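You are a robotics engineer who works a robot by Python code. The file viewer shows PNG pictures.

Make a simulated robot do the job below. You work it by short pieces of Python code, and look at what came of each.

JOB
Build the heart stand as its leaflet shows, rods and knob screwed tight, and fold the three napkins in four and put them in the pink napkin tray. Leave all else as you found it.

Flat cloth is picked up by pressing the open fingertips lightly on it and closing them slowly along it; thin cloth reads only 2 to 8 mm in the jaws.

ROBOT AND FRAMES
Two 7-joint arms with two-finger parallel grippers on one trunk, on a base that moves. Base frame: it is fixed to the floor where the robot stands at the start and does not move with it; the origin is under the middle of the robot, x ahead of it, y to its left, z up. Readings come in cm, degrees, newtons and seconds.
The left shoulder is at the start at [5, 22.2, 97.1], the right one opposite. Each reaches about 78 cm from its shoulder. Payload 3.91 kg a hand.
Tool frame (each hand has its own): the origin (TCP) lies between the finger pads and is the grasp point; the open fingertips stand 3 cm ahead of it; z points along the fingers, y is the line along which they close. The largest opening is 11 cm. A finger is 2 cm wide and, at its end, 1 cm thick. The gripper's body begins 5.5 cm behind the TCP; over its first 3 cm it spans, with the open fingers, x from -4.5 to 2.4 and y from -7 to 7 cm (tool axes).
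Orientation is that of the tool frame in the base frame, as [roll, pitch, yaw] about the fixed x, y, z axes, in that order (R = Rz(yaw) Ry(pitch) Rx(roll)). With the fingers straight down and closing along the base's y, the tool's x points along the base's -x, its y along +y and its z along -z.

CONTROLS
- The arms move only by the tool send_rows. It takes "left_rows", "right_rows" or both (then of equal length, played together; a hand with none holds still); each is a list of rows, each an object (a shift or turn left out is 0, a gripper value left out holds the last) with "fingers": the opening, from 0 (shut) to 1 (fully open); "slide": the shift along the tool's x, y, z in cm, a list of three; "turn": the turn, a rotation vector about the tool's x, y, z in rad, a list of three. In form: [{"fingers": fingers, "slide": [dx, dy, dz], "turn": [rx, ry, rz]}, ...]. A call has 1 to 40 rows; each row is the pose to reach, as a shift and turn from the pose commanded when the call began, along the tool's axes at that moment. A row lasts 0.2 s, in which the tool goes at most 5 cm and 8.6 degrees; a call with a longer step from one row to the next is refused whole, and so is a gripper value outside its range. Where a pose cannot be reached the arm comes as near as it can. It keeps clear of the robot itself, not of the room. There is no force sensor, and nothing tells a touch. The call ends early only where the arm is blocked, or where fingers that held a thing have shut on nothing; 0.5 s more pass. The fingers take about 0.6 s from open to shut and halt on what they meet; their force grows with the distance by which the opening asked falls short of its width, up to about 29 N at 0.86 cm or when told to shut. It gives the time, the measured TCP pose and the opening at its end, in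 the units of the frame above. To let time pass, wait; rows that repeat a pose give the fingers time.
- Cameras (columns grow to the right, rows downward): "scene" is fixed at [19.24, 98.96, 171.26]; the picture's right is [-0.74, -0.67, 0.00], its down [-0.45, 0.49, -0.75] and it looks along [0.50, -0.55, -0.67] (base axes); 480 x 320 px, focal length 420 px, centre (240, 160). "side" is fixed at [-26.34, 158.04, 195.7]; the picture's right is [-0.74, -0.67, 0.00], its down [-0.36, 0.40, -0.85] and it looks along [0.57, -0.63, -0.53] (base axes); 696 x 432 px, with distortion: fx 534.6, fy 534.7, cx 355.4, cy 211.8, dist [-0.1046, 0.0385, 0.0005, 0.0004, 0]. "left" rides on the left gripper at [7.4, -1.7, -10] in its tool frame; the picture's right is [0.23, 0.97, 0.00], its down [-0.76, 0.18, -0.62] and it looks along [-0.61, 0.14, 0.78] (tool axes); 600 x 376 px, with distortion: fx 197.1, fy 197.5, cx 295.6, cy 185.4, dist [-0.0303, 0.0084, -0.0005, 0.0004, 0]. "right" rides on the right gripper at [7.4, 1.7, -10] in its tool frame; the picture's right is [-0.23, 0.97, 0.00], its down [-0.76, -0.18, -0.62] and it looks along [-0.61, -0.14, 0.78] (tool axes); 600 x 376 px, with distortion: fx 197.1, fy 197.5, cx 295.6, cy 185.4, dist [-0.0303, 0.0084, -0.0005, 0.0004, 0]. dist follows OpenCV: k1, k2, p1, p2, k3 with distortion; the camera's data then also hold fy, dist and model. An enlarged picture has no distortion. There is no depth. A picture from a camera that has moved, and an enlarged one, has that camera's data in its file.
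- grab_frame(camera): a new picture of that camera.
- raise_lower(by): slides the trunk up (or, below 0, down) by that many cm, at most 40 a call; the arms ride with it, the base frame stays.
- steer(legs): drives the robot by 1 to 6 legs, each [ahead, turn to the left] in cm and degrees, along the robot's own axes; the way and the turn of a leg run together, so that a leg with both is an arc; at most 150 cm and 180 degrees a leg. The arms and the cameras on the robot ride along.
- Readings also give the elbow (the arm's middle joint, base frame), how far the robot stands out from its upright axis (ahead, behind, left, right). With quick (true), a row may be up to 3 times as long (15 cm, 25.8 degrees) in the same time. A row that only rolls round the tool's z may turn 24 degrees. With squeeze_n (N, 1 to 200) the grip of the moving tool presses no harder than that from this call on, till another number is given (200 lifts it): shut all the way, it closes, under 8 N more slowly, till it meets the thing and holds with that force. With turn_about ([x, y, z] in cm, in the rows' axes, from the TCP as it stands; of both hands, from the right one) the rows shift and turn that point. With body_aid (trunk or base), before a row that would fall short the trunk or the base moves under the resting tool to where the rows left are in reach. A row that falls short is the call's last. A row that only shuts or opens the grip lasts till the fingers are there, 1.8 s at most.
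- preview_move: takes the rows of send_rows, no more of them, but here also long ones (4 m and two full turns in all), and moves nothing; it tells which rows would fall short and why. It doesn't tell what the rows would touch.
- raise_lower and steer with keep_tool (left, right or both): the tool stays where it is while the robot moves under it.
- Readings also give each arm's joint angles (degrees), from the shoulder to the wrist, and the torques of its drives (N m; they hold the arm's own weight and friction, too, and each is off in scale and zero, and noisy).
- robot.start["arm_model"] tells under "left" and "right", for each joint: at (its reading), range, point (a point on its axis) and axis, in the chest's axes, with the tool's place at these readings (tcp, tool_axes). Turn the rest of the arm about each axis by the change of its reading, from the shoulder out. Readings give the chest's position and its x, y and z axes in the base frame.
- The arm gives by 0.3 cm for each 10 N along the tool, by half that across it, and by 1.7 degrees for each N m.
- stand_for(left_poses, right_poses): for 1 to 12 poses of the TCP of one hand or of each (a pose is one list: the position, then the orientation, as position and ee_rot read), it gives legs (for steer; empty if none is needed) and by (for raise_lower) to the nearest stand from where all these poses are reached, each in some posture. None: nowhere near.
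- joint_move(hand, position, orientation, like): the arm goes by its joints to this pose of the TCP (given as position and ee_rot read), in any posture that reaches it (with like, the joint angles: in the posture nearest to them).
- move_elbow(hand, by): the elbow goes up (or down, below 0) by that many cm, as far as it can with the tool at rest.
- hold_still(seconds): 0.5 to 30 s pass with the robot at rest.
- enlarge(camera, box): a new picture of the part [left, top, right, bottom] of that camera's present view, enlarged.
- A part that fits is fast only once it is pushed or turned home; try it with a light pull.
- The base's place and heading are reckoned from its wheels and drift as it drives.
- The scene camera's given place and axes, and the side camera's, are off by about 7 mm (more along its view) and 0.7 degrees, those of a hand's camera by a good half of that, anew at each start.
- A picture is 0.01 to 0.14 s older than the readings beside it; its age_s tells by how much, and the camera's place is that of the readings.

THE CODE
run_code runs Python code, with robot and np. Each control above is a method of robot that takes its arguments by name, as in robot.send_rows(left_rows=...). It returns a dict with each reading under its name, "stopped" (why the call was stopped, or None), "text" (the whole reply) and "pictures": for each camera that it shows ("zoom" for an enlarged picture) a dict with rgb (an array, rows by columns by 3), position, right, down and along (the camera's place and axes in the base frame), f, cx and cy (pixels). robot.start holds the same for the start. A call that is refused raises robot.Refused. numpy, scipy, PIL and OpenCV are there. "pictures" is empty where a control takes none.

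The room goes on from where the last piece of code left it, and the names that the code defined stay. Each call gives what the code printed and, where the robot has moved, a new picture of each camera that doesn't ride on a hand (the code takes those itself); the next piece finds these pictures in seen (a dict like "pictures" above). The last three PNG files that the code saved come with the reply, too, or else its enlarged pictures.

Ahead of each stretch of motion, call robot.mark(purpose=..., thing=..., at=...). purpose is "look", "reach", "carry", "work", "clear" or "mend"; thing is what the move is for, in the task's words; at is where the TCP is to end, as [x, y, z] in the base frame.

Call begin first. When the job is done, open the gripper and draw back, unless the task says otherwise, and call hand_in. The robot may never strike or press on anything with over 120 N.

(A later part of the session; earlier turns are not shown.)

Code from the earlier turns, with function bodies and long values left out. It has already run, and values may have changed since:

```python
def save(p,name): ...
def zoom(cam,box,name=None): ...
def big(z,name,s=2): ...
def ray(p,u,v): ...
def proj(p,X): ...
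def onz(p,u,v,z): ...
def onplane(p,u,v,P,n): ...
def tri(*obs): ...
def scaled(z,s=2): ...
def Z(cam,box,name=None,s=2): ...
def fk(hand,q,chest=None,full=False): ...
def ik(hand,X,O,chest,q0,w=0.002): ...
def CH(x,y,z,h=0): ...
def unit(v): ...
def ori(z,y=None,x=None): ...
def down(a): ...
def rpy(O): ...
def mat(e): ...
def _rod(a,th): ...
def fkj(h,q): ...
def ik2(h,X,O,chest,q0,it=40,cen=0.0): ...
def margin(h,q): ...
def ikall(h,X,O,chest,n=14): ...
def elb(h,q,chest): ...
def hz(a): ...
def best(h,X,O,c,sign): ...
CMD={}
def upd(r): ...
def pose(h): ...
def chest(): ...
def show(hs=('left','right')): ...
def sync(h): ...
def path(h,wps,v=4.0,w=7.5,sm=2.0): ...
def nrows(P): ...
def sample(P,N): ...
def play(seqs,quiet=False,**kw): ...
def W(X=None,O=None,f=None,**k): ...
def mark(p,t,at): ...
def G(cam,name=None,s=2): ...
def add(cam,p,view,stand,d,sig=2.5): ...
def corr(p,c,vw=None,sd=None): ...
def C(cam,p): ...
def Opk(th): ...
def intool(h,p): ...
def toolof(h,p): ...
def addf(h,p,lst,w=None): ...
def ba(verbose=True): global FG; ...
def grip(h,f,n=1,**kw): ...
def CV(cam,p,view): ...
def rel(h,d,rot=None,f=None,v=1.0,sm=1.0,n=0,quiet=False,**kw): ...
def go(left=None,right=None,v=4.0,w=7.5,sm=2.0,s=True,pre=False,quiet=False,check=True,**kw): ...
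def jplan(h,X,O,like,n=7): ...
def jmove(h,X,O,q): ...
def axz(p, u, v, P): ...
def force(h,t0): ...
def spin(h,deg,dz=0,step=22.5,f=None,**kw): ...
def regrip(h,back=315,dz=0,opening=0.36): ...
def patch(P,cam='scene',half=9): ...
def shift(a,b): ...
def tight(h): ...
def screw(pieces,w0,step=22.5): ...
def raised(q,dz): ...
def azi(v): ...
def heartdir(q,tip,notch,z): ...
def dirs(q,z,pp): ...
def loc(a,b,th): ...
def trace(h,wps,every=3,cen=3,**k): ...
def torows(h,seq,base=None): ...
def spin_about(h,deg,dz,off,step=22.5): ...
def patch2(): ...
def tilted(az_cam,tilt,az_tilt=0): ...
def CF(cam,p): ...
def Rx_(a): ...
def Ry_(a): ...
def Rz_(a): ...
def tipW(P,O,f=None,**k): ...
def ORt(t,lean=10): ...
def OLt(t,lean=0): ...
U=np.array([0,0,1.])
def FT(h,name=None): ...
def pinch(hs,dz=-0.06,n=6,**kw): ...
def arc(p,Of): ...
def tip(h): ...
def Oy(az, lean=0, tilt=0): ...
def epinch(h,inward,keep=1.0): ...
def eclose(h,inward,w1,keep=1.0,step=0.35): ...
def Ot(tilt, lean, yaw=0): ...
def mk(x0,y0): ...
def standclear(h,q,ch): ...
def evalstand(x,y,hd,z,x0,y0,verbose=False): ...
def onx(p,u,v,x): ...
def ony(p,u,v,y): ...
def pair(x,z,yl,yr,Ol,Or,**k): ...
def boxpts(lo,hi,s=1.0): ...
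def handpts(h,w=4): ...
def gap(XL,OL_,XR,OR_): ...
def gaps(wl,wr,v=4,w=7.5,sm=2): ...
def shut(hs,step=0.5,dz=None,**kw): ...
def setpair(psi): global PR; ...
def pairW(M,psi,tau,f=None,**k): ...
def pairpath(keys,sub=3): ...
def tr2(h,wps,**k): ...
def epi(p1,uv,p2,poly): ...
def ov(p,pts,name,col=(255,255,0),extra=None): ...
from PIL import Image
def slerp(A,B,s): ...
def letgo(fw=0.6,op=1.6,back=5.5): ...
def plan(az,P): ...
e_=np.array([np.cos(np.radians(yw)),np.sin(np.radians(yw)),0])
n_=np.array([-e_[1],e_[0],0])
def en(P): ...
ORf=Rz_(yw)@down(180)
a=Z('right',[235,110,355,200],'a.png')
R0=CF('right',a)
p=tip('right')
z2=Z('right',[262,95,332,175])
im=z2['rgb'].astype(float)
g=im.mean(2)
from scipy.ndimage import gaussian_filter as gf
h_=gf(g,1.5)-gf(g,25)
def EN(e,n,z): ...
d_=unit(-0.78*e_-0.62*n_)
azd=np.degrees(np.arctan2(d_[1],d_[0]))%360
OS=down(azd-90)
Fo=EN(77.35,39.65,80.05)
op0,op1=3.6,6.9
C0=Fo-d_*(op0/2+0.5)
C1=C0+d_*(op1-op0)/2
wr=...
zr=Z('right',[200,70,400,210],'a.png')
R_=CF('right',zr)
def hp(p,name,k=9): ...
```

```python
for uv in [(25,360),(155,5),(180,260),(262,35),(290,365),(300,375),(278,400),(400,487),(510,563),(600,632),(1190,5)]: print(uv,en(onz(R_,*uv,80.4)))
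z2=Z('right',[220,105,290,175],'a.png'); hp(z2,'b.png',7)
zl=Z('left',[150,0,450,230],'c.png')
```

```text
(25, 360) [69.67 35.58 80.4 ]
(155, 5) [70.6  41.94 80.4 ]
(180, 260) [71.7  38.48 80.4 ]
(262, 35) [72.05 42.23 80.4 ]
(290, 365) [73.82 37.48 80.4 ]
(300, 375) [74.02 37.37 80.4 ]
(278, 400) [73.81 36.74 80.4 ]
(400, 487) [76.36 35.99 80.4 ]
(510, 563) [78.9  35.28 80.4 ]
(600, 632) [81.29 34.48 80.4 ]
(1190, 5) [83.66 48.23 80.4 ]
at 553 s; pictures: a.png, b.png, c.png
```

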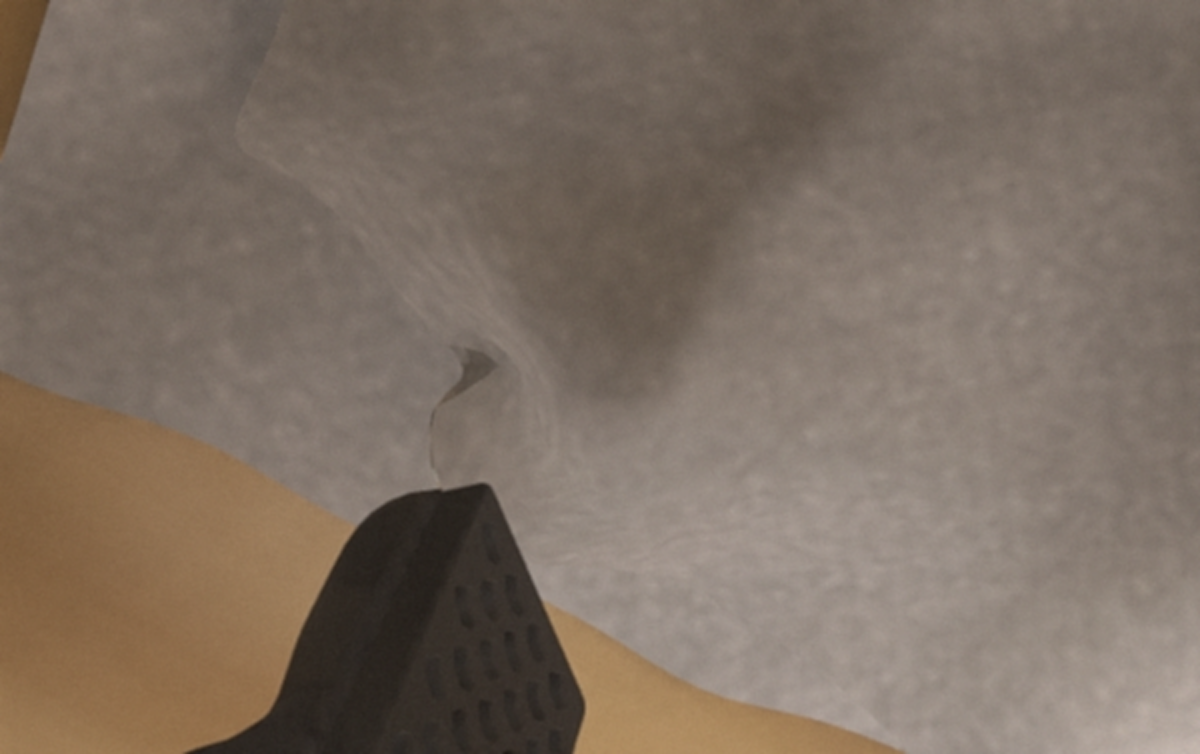

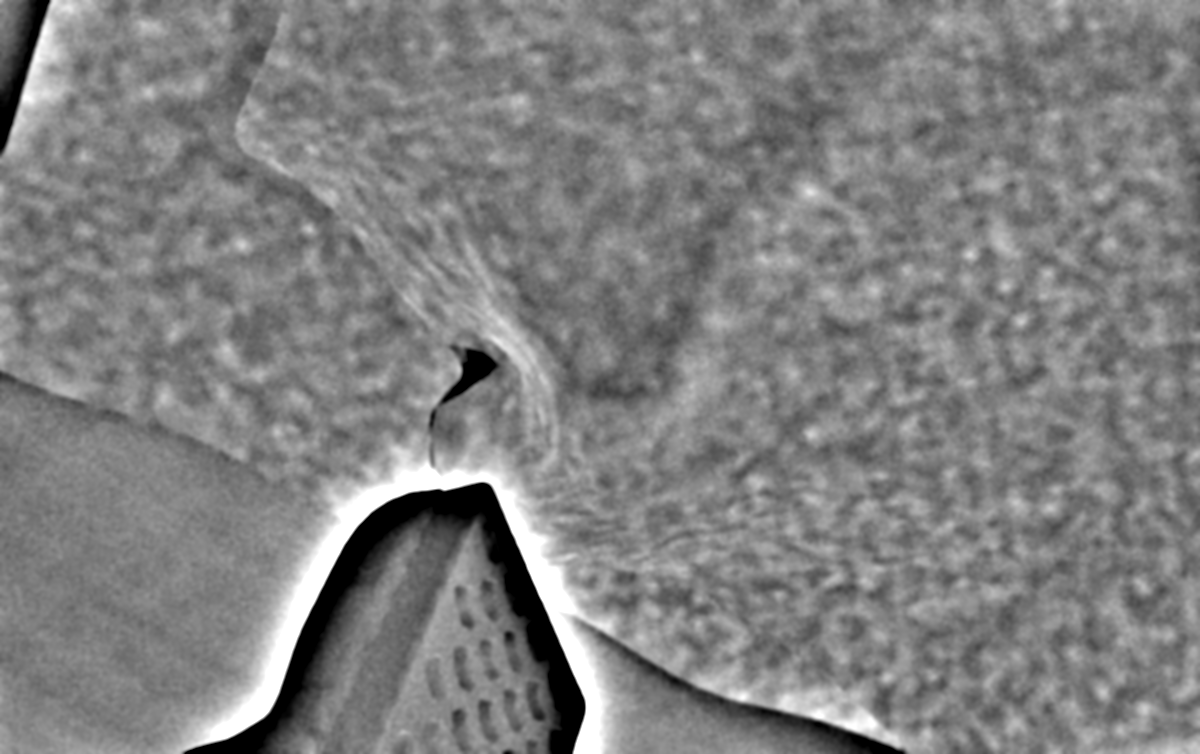

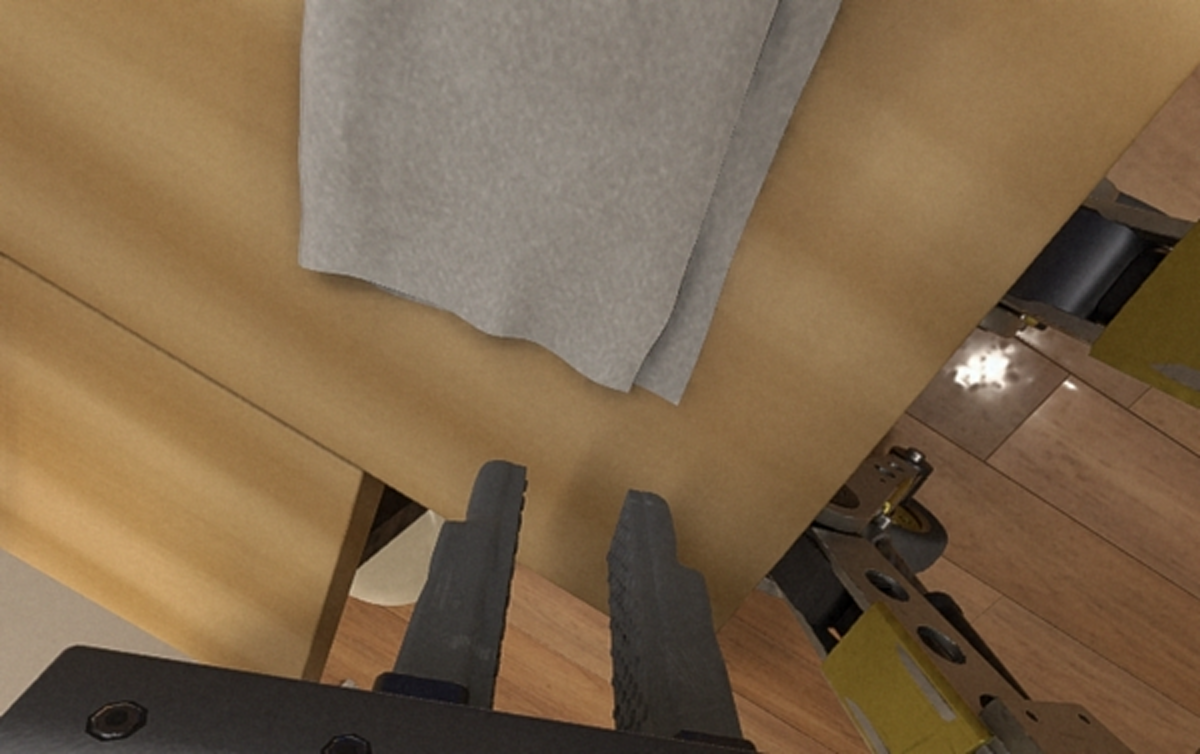

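```python
L=CF('left',zl)
Lb=[onz(L,*uv,80.25) for uv in [(678,404),(745,225),(838,5)]]; Lt=[onz(L,*uv,80.45) for uv in [(629,392),(700,225),(775,5)]]; Lc=[onz(L,*uv,80.45) for uv in [(299,265),(303,5)]]
Rb=[onz(R_,*uv,80.25) for uv in [(25,360),(155,5)]]; Rc=[onz(R_,*uv,80.45) for uv in [(603,632),(900,345),(1190,5)]]
print(np.round(Lb,2),np.round(Lt,2),np.round(Lc,2),np.round(Rb,2),np.round(Rc,2),sep='\n')
Nm=(Lb[0]+Rb[0])/2; Fm=(Lc[0]+Rc[0])/2; print(Nm,Fm,np.degrees(np.arctan2(*(Fm-Nm)[1::-1])),np.linalg.norm(Lb[0]-Rb[0]),np.linalg.norm(Lc[0]-Rc[0]))
pr=G('right','a.png')
```

```text
[[58.93 72.82 80.25]
 [59.65 68.15 80.25]
 [60.09 63.9  80.25]]
[[60.37 73.16 80.45]
 [60.65 68.63 80.45]
 [61.29 64.44 80.45]]
[[71.04 74.74 80.45]
 [71.95 68.82 80.45]]
[[61.15 48.65 80.25]
 [60.79 55.13 80.25]]
[[72.81 50.06 80.45]
 [72.93 58.07 80.45]
 [72.34 63.93 80.45]]
[60.04 60.73 80.25] [71.92 62.4  80.45] 7.990852375548671 24.271933522263158 24.744929075034534
at 553 s; pictures: a.png
```

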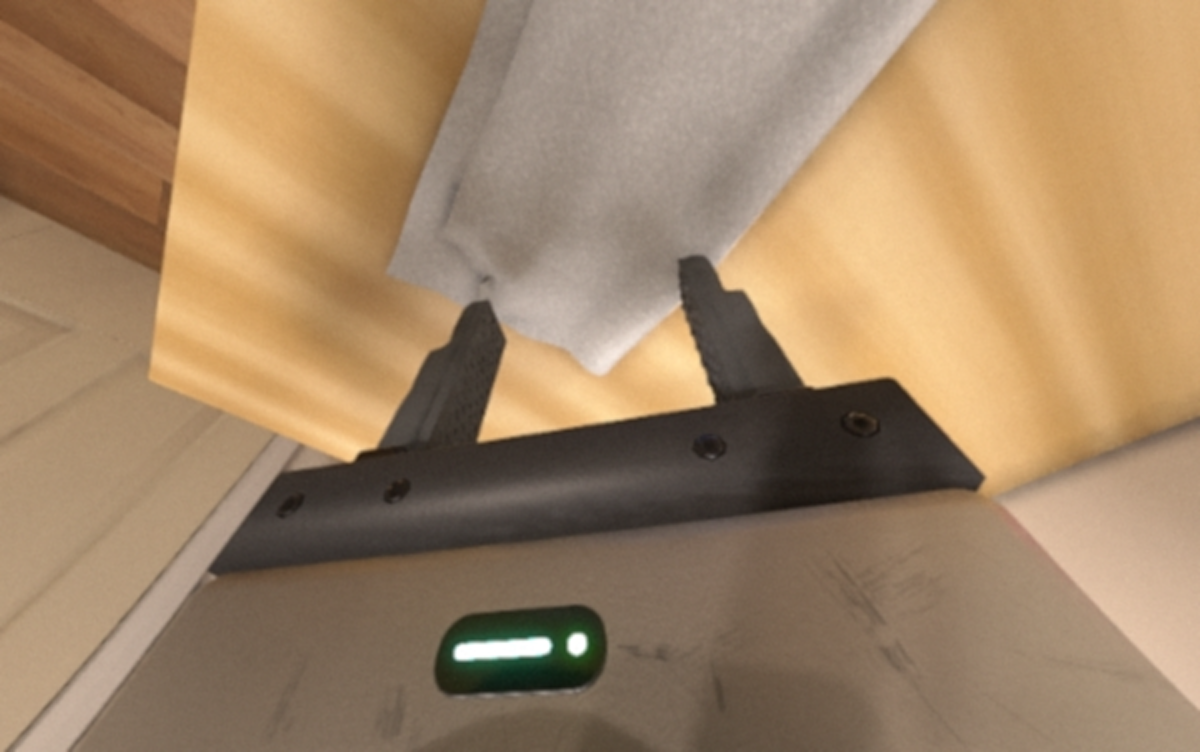

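```python
yw=7.0; e_=np.array([np.cos(np.radians(yw)),np.sin(np.radians(yw)),0]); n_=np.array([-e_[1],e_[0],0]); fo=5.0/11
ON=Rz_(yw-90)@Ot(0,0); NEAR=np.array([60.5,60.8,79.95])
for lean,tilt in [(25,0),(20,0),(22,5),(25,5)]:
    OF=Rz_(yw-90)@Ot(tilt,lean); FAR=np.array([71.1,62.3,80.05+np.sin(np.radians(lean))])
    wl=[tipW([67,69,88],slerp(pose('left')[1],OF,0.7),fo),tipW(FAR+[0,0,2.0],OF,fo),tipW(FAR,OF,v=1)]
    print(lean,tilt,round(gap(wl[-1]['X'],OF,NEAR+[0,0,3],ON),1),end=' '); go(left=wl,pre=True); trace('left',wl,every=99)
```

```text
25 0 2.3 18 rows: every row is in reach
1 [59.36 74.79 88.63] [ 107.    2. -117.  128. -108.   67.   46.] 0.0 [ 65.  97. 122.]
18 [72.36 62.45 83.19] [  76.  -22. -101.   34.  -70.   89. -121.] 0.0 [ 62.  85. 107.]
20 0 0.9 18 rows: every row is in reach
1 [59.35 74.79 88.63] [ 107.    2. -117.  128. -107.   67.   46.] 0.0 [ 65.  97. 122.]
18 [72.12 62.43 83.21] [  78.  -19. -102.   44.  -73.   84. -115.] 0.0 [ 63.  87. 108.]
22 5 1.5 18 rows: every row is in reach
1 [59.35 74.79 88.63] [ 107.    2. -117.  128. -108.   67.   46.] 0.0 [ 65.  97. 122.]
18 [72.19 62.68 83.2 ] [  78.  -15. -101.   48.  -71.   81. -117.] 0.0 [ 64.  89. 108.]
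25 5 2.3 18 rows: every row is in reach
1 [59.36 74.79 88.62] [ 107.    2. -117.  128. -108.   67.   46.] 0.0 [ 65.  98. 122.]
18 [72.33 62.69 83.18] [  77.  -17. -100.   42.  -69.   84. -121.] 0.0 [ 64.  88. 107.]
at 553 s; pictures: scene, side
```

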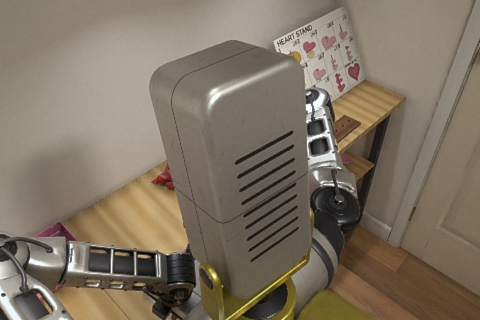

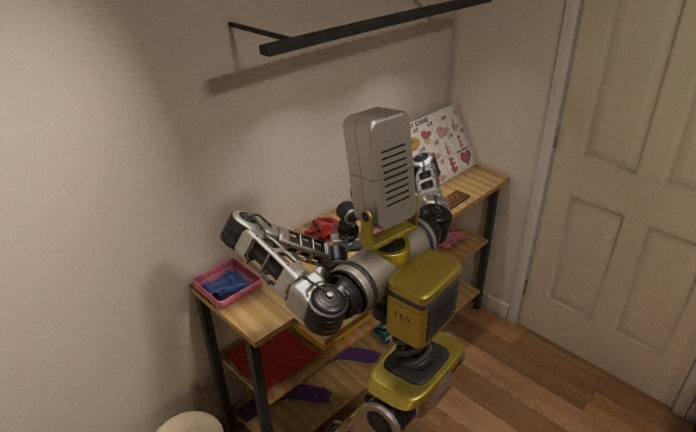

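```python
OF=Rz_(yw-90)@Ot(0,24); FAR=np.array([71.1,62.3,80.45])
wl=[tipW([68.5,75,88],slerp(pose('left')[1],OF,0.6),fo,n=9),tipW([71.5,67,85],slerp(pose('left')[1],OF,0.95),fo,n=5),tipW(FAR+[0,0,1.8],OF,fo,n=3)]
wr=[tipW([62,54.5,86],Rz_(-15)@ON,fo,n=7),tipW([60.0,57.5,85],ON,fo,n=7),tipW(NEAR+[0,0,2.0],ON,fo,n=3)]
go(left=wl,right=wr,pre=True,sm=1); gaps(wl,wr,sm=1); tr2('right',wr)
```

```text
18 rows: every row is in reach
gaps [np.float64(1.2), np.float64(1.7), np.float64(2.8), np.float64(4.6), np.float64(4.2), np.float64(4.6), np.float64(5.4), np.float64(5.9), np.float64(6.1), np.float64(5.5), np.float64(4.4), np.float64(3.9), np.float64(4.1), np.float64(4.1), np.float64(3.4), np.float64(2.8), np.float64(2.2), np.float64(2.0)]
right stand clearance 7.4 end q [  85.   47. -110.  135.   70.  -76.   87.] 0.0
at 553 s; pictures: scene, side
```

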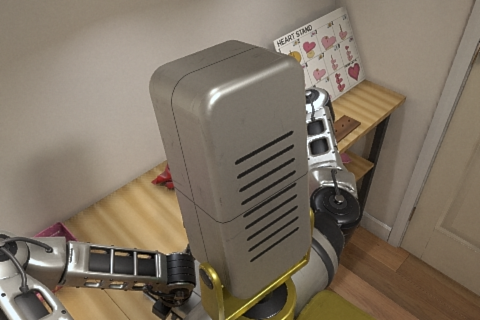

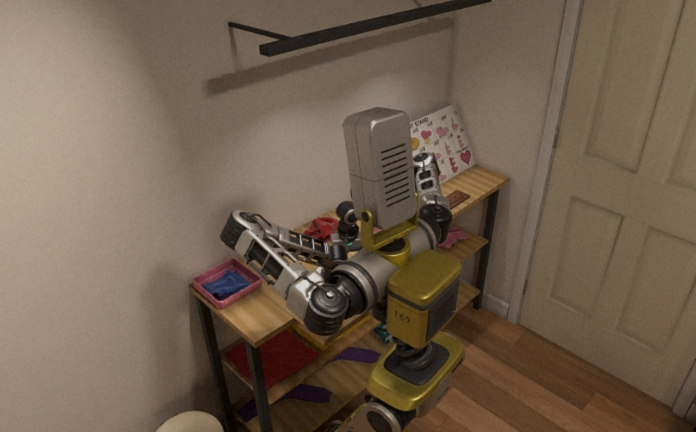

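```python
mark('reach','white napkin, middle line',NEAR+[0,0,3])
go(left=wl,right=wr,sm=1)
zl=Z('left',[150,0,450,230],'b.png'); zr=Z('right',[130,40,470,230],'a.png'); zz=Z('right',[250,130,350,190],'c.png')
```

```text
left [72.38, 62.51, 85.07] [-179.9, -23.9, -172.9] w 4.86 q [81.6, -20.4, -105.9, 39.6, -63.5, 86.6, -118.6] tq [13.71, -0.26, 2.85, -1.49, 0.34, 0.15, -0.04] elb [63.3, 86.0, 109.4]
right [60.5, 60.85, 85.0] [179.9, 0.0, -173.1] w 5.16 q [95.4, 44.1, -120.6, 135.6, 72.8, -68.6, 89.7] tq [7.44, -1.01, 4.92, 1.43, 0.02, 0.04, -0.07] elb [61.7, 34.2, 115.0]
t 557.5 stopped None base [32.07, 74.83, 2.7] chest [32.04, 74.4, 113.91]
left err [0.07 0.06 0.08] [-0.08 -0.11  0.14]
right err [0.   0.05 0.05] [ 0.1   0.01 -0.1 ]
at 558 s; pictures: scene, side, b.png, a.png, c.png
```

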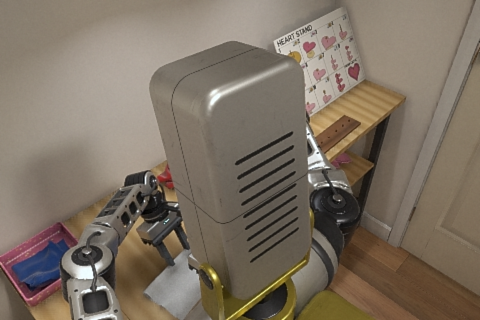

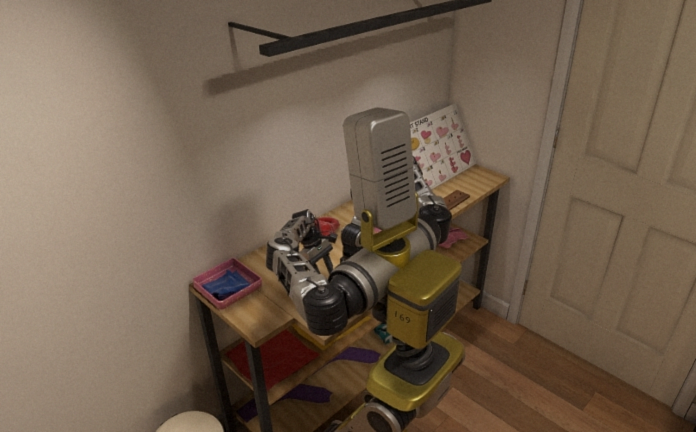

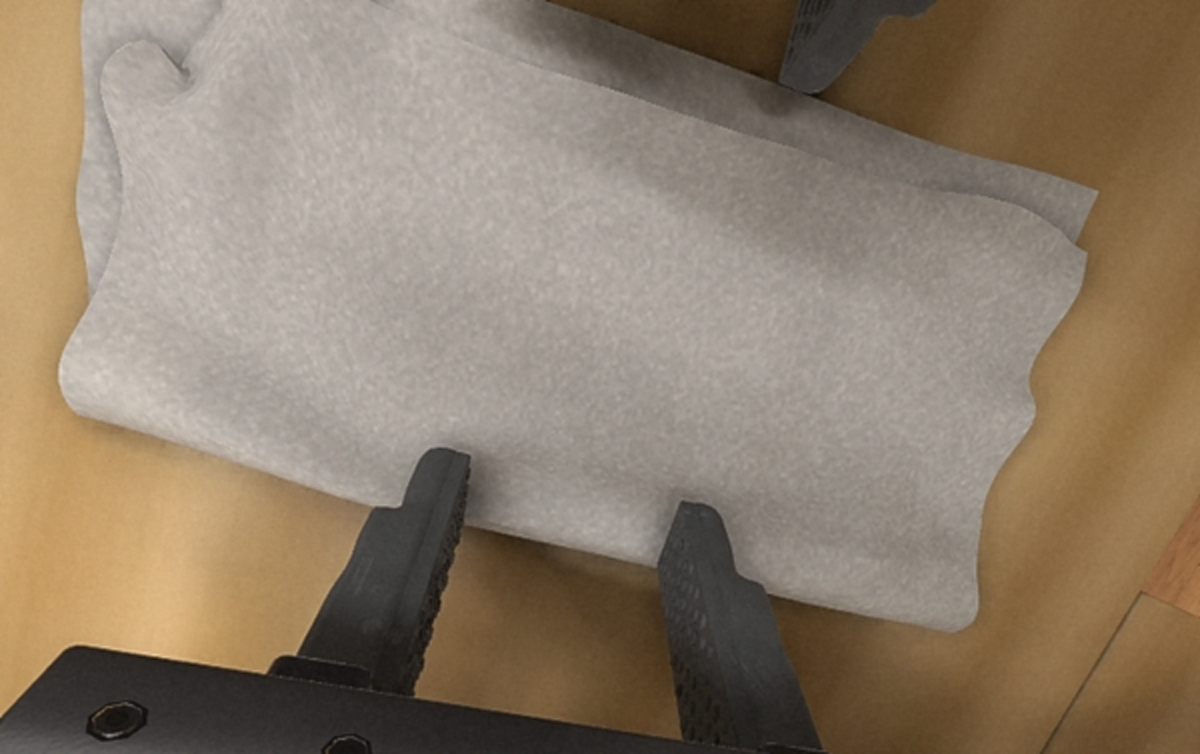

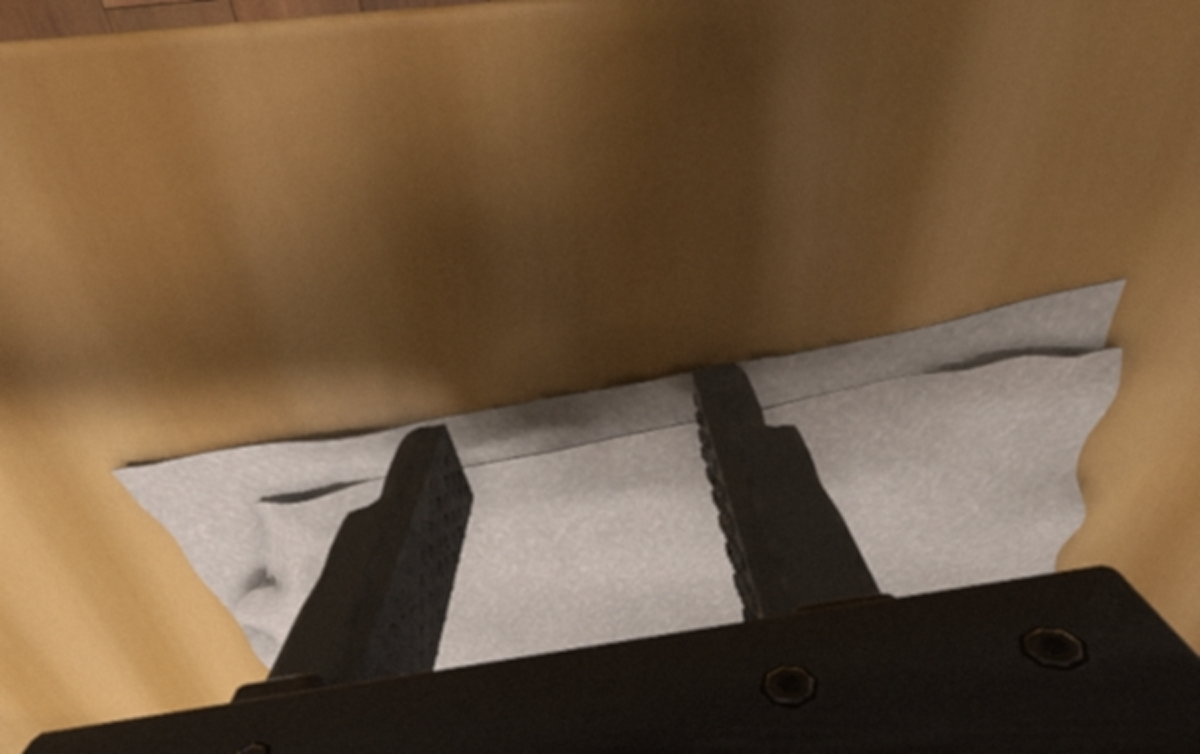

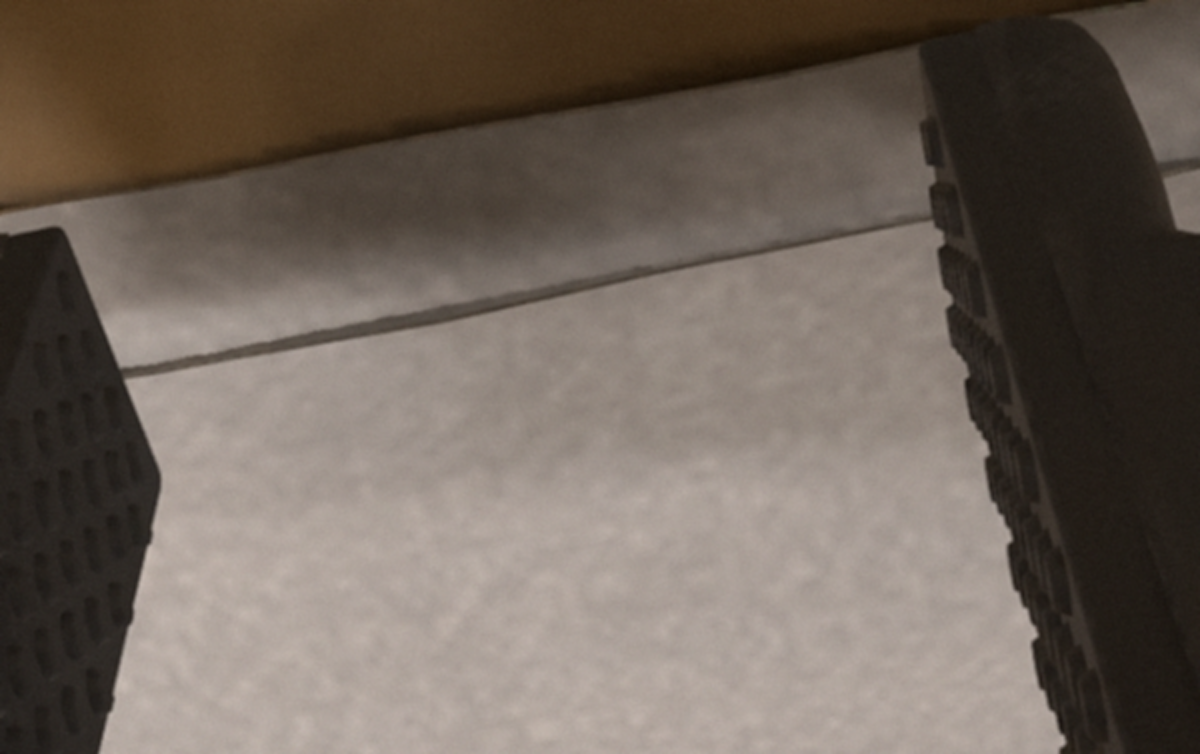

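```python
L,R_,RZ=CF('left',zl),CF('right',zr),CF('right',zz)
print('tips',en(tip('left')),en(tip('right')))
for uv in [(5,211),(450,131),(915,46)]: print('b',en(onz(RZ,*uv,80.25)))
for uv in [(125,377),(500,308),(930,221)]: print('t',en(onz(RZ,*uv,80.4)))
for uv in [(114,469),(1126,279),(1122,349)]: print('corner',en(onz(R_,*uv,80.3)))
for uv in [(75,412),(380,507),(470,527),(655,568),(958,631),(60,370),(977,600),(130,45),(1035,410),(78,210)]: print('L',uv,en(onz(L,*uv,80.5)))
```

```text
tips [78.24 53.22 82.33] [67.46 53.03 82.  ]
b [67.12 49.39 80.25]
b [67.23 52.6  80.25]
b [67.33 55.79 80.25]
t [68.52 49.82 80.4 ]
t [68.57 52.63 80.4 ]
t [68.57 55.72 80.4 ]
corner [66.64 41.01 80.3 ]
corner [67.31 65.11 80.3 ]
corner [68.96 65.42 80.3 ]
L (75, 412) [78.55 41.06 80.5 ]
L (380, 507) [79.34 48.42 80.5 ]
L (470, 527) [79.39 50.81 80.5 ]
L (655, 568) [79.48 56.05 80.5 ]
L (958, 631) [79.54 65.74 80.5 ]
L (60, 370) [77.65 40.72 80.5 ]
L (977, 600) [78.49 65.97 80.5 ]
L (130, 45) [70.63 42.01 80.5 ]
L (1035, 410) [72.99 65.5  80.5 ]
L (78, 210) [74.09 41.05 80.5 ]
at 558 s; pictures: none, as the robot has not moved
```

```python
NEAR=EN(67.32,53.06,79.94); FAR=EN(78.2,53.35,80.4)
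go(left=[tipW(FAR,OF,n=3),tipW(FAR-0.01*U,OF,n=1)],right=[tipW(NEAR,ON,n=3),tipW(NEAR-0.01*U,ON,n=1)],sm=0.2,s=False); print(en(tip('left')),en(tip('right')))
zz=Z('right',[250,130,350,190],'c.png')
mark('work','white napkin, second fold',pose('right')[0])
shut(['left','right'],step=0.5)
zr=Z('right',[220,110,380,215],'a.png'); zl=Z('left',[150,0,450,230],'b.png')
```

```text
left [72.4, 62.69, 83.33] [-179.8, -23.9, -172.8] w 4.86 q [79.3, -21.1, -106.8, 37.2, -64.4, 85.7, -120.3] tq [12.22, -0.83, 1.7, -2.22, -0.14, -0.13, -0.1] elb [63.0, 85.7, 108.3]
right [60.35, 60.87, 83.1] [180.0, 0.2, -173.1] w 4.95 q [92.3, 43.1, -121.9, 134.1, 68.8, -67.5, 90.8] tq [7.41, -0.9, 3.69, 2.36, 0.21, 0.0, 0.0] elb [62.0, 34.5, 113.8]
t 559.0 stopped None base [32.07, 74.83, 2.7] chest [31.99, 74.41, 113.92]
left err [0.07 0.06 0.2 ] [-0.17 -0.12  0.28]
right err [-0.    0.    0.17] [ 0.02 -0.2  -0.1 ]
[78.28 53.38 80.59] [67.33 53.06 80.1 ]
{'left': 0.78, 'right': 0.21} 567.8 None
at 568 s; pictures: scene, side, c.png, a.png, b.png
```

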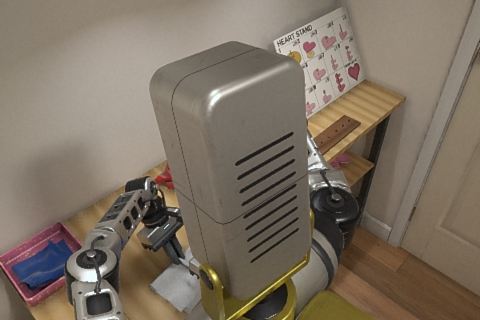

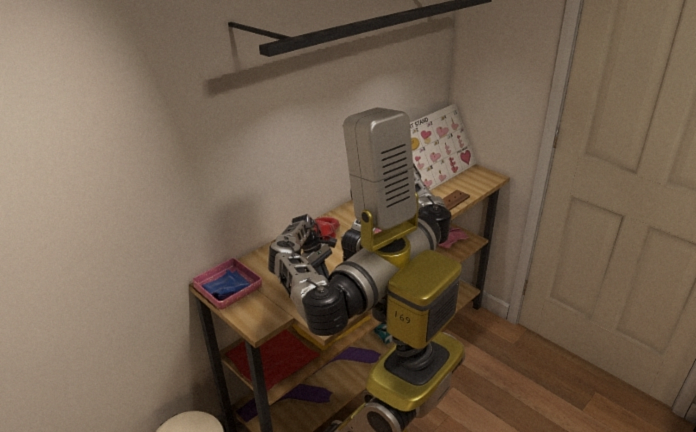

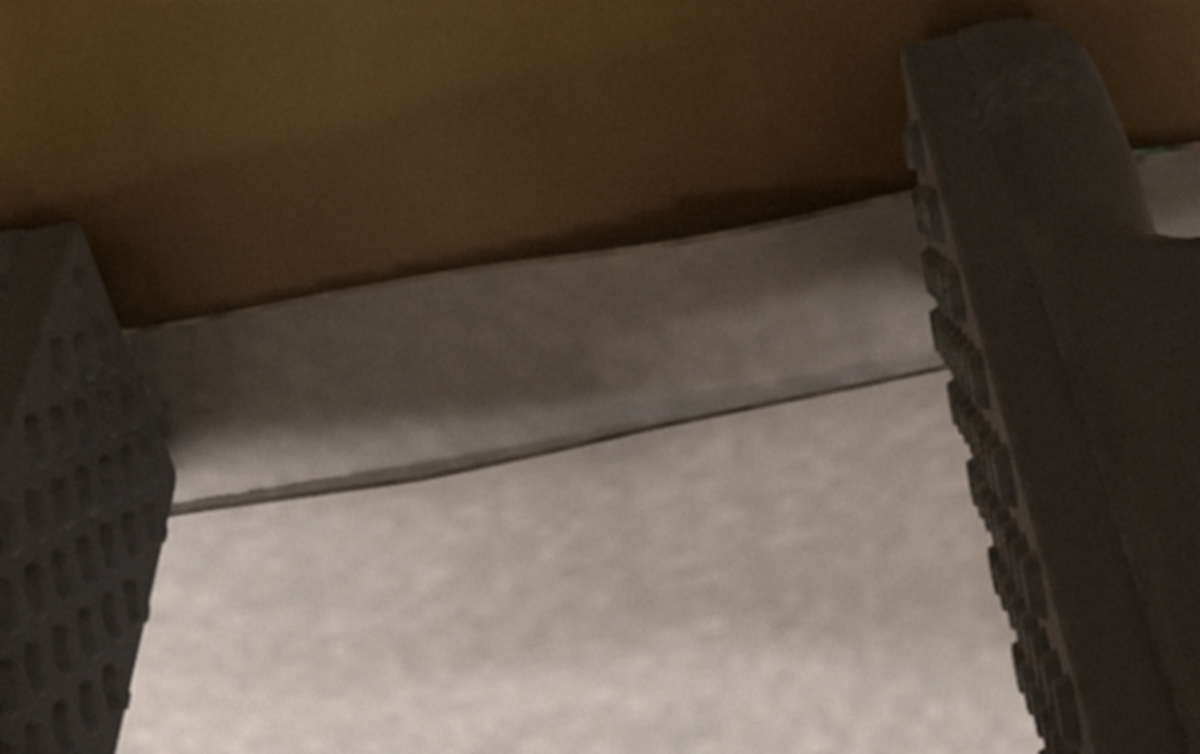

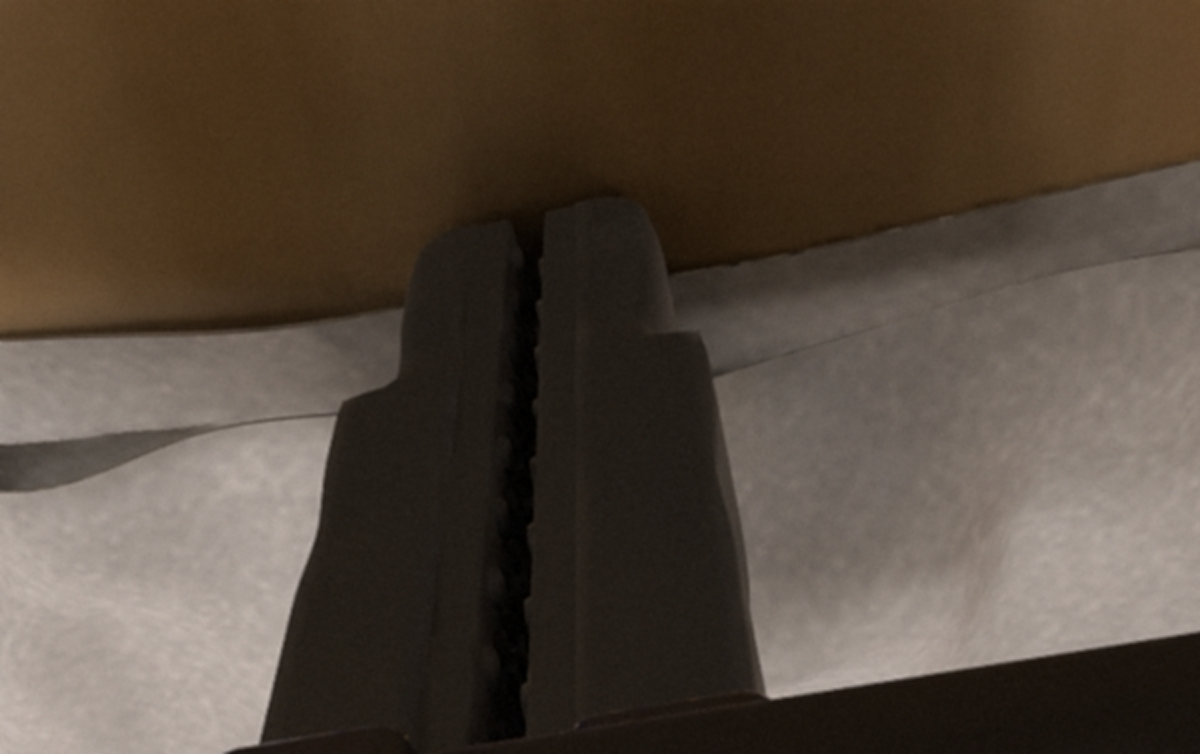

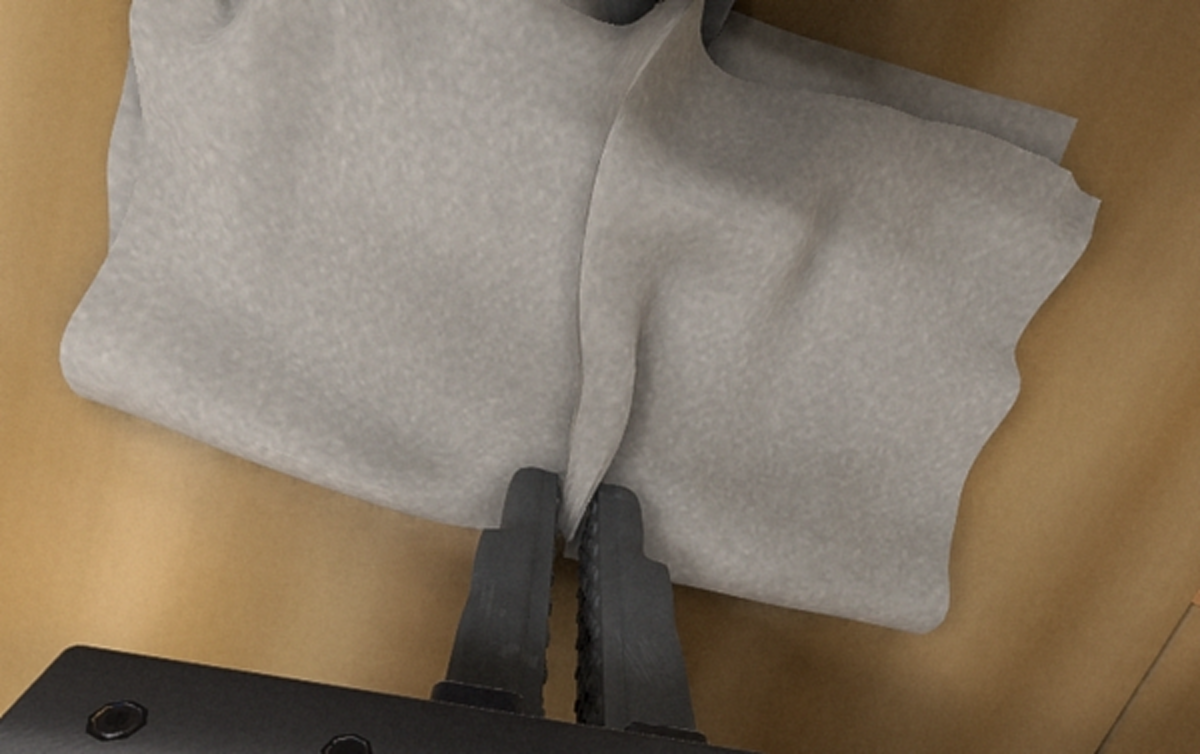

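```python
sync('left');sync('right')
X,O=CMD['left']; cl=(X.copy(),O.copy()); CMD['left']=(X-0.2*e_-0.1*U,O)
M=setpair(yw-90); CMD['left']=cl; PS=np.r_[M,yw-90,0]; print(M)
wl,wr,PSn=pairpath([([M[0],M[1],84],yw-90,0,2),([66.5,63.5,93.5],-81,0,3.5)])
mark('carry','white napkin',wr[-1]['X'])
go(left=wl,right=wr,s=False); PS=PSn
zz=Z('right',[180,40,420,220],'c.png'); zl=Z('left',[150,0,450,230],'b.png'); zc=Z('scene',[100,200,220,320],'a.png')
```

```text
[65.68 61.71 80.1 ]
left [72.97, 64.74, 96.52] [-179.9, -23.5, -171.1] w 0.75 q [95.4, -12.0, -99.7, 53.0, -57.1, 92.7, -110.4] tq [14.32, 1.2, 3.5, -2.71, 0.53, 0.05, -0.12] elb [64.9, 90.2, 116.3]
right [61.26, 62.43, 96.43] [179.7, 0.1, -170.9] w 0.21 q [109.9, 44.6, -106.6, 137.1, 98.0, -77.9, 83.4] tq [8.27, -0.99, 4.98, -0.1, 0.04, -0.04, -0.13] elb [60.5, 34.0, 121.0]
t 569.9 stopped None base [32.07, 74.83, 2.7] chest [32.04, 74.39, 113.88]
left err [-0.03  0.02 -0.11] [ 0.08 -0.49 -0.3 ]
right err [ 0.06 -0.05 -0.07] [0.2  0.03 0.2 ]
at 571 s; pictures: scene, side, c.png, b.png, a.png
```

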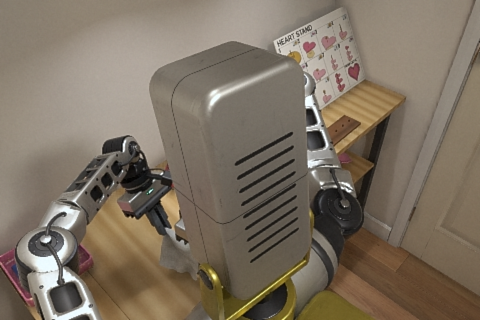

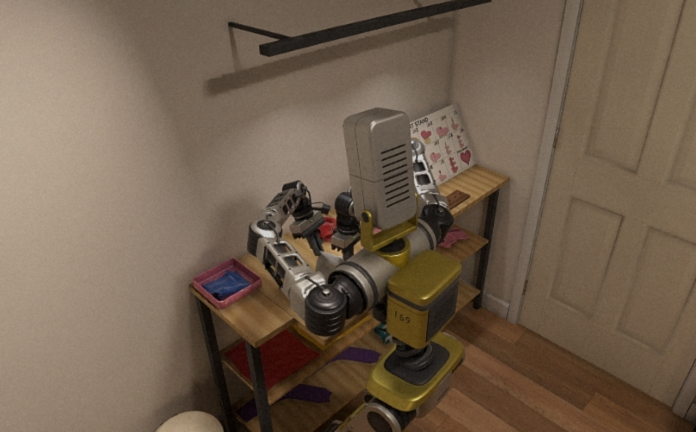

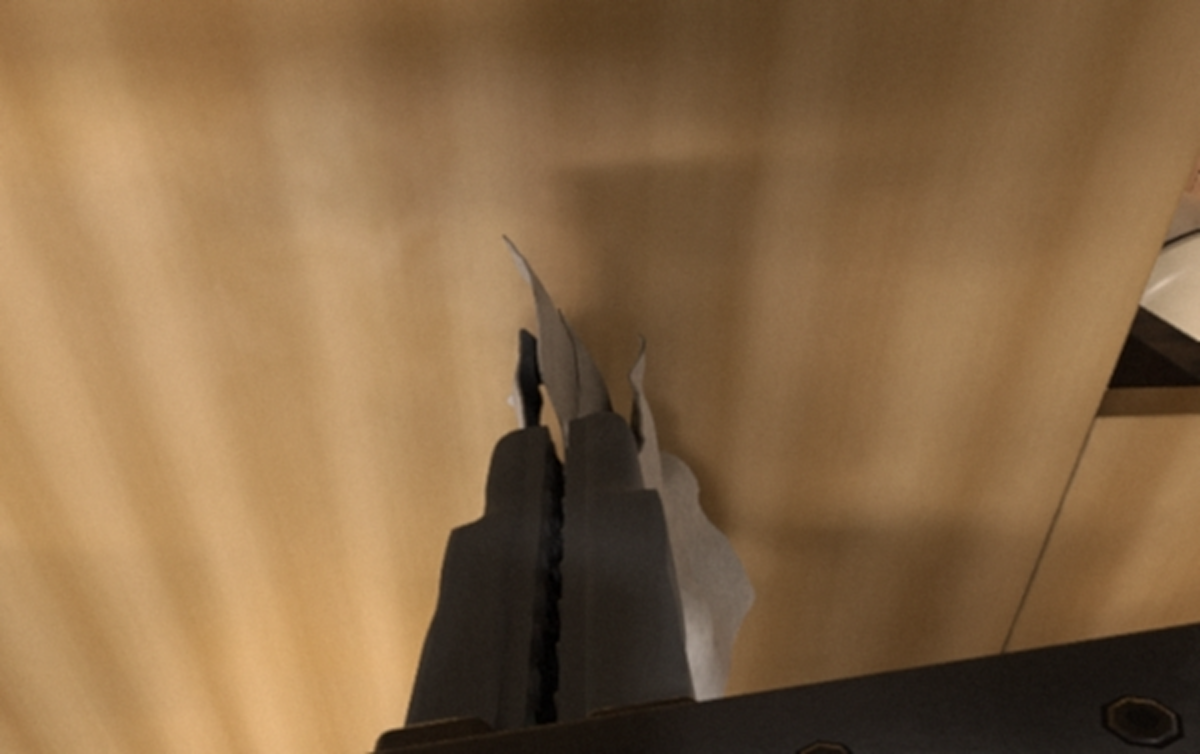

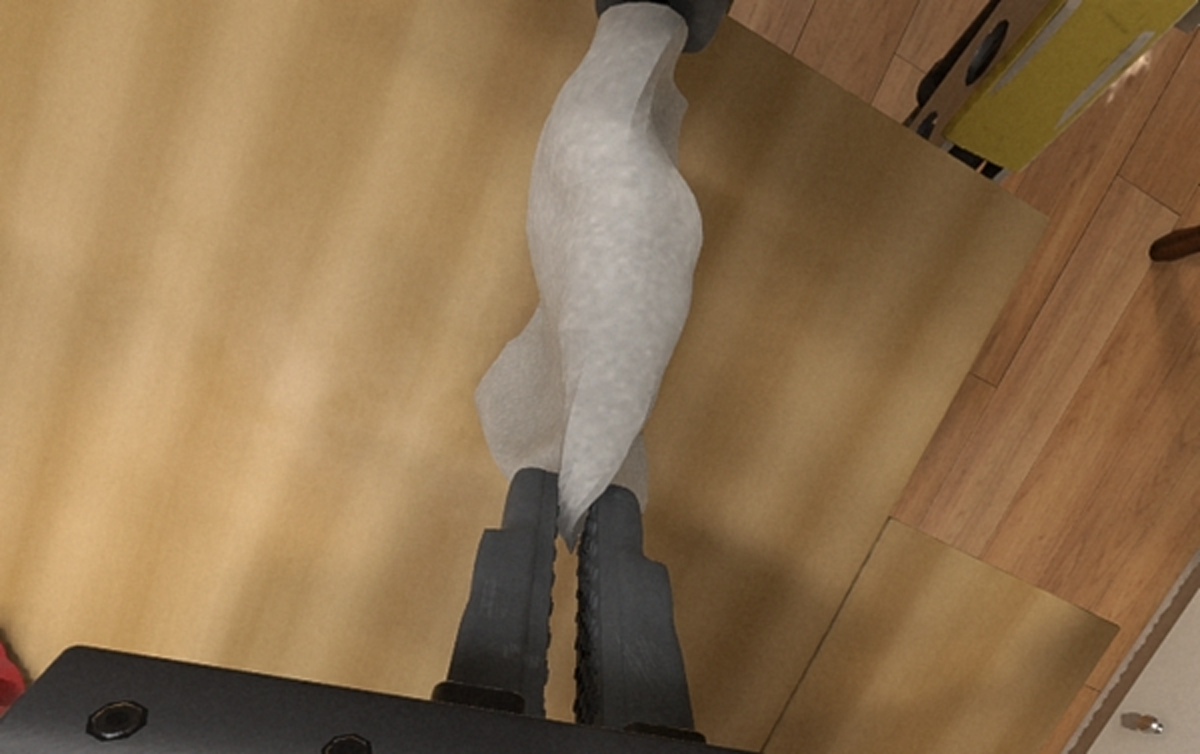

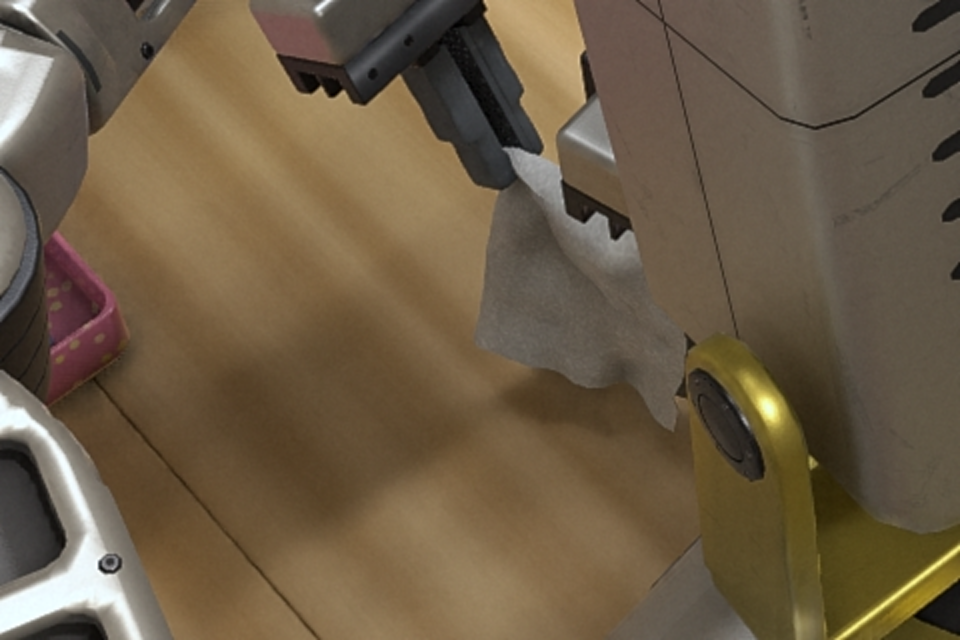

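```python
wl,wr,PSn=pairpath([([72.5,70,97.5],-52,5,6),([85,81,98],-15,25,7),([96,84.4,97],-2.5,38,5),([100.0,84.4,94.0],-2.5,41,4)])
mark('carry','white napkin',wr[-1]['X'])
go(left=wl,right=wr,s=False); PS=PSn
zz=Z('right',[150,20,450,230],'c.png'); zl=Z('left',[150,0,450,230],'b.png'); zc=Z('side',[170,220,290,320],'a.png')
```

```text
left [98.06, 91.07, 96.17] [-136.1, -17.6, -108.8] w 0.24 q [90.5, 31.8, -100.7, 66.1, -78.5, 34.3, -74.7] tq [15.6, 0.42, 5.26, -2.11, 0.23, -1.01, -0.11] elb [61.5, 112.2, 113.7]
right [97.91, 79.15, 96.2] [-139.3, 0.4, -92.4] w 0.21 q [96.0, -4.0, -111.4, 50.4, 69.6, -58.5, -18.0] tq [14.9, -0.47, 4.42, -1.64, -0.51, 0.08, 0.0] elb [67.4, 57.9, 116.3]
t 576.3 stopped None base [32.07, 74.83, 2.7] chest [32.03, 74.39, 113.89]
left err [-0.04 -0.03 -0.07] [ 0.33 -0.29 -0.1 ]
right err [-0.02  0.06 -0.18] [0.27 0.19 0.11]
at 577 s; pictures: scene, side, c.png, b.png, a.png
```

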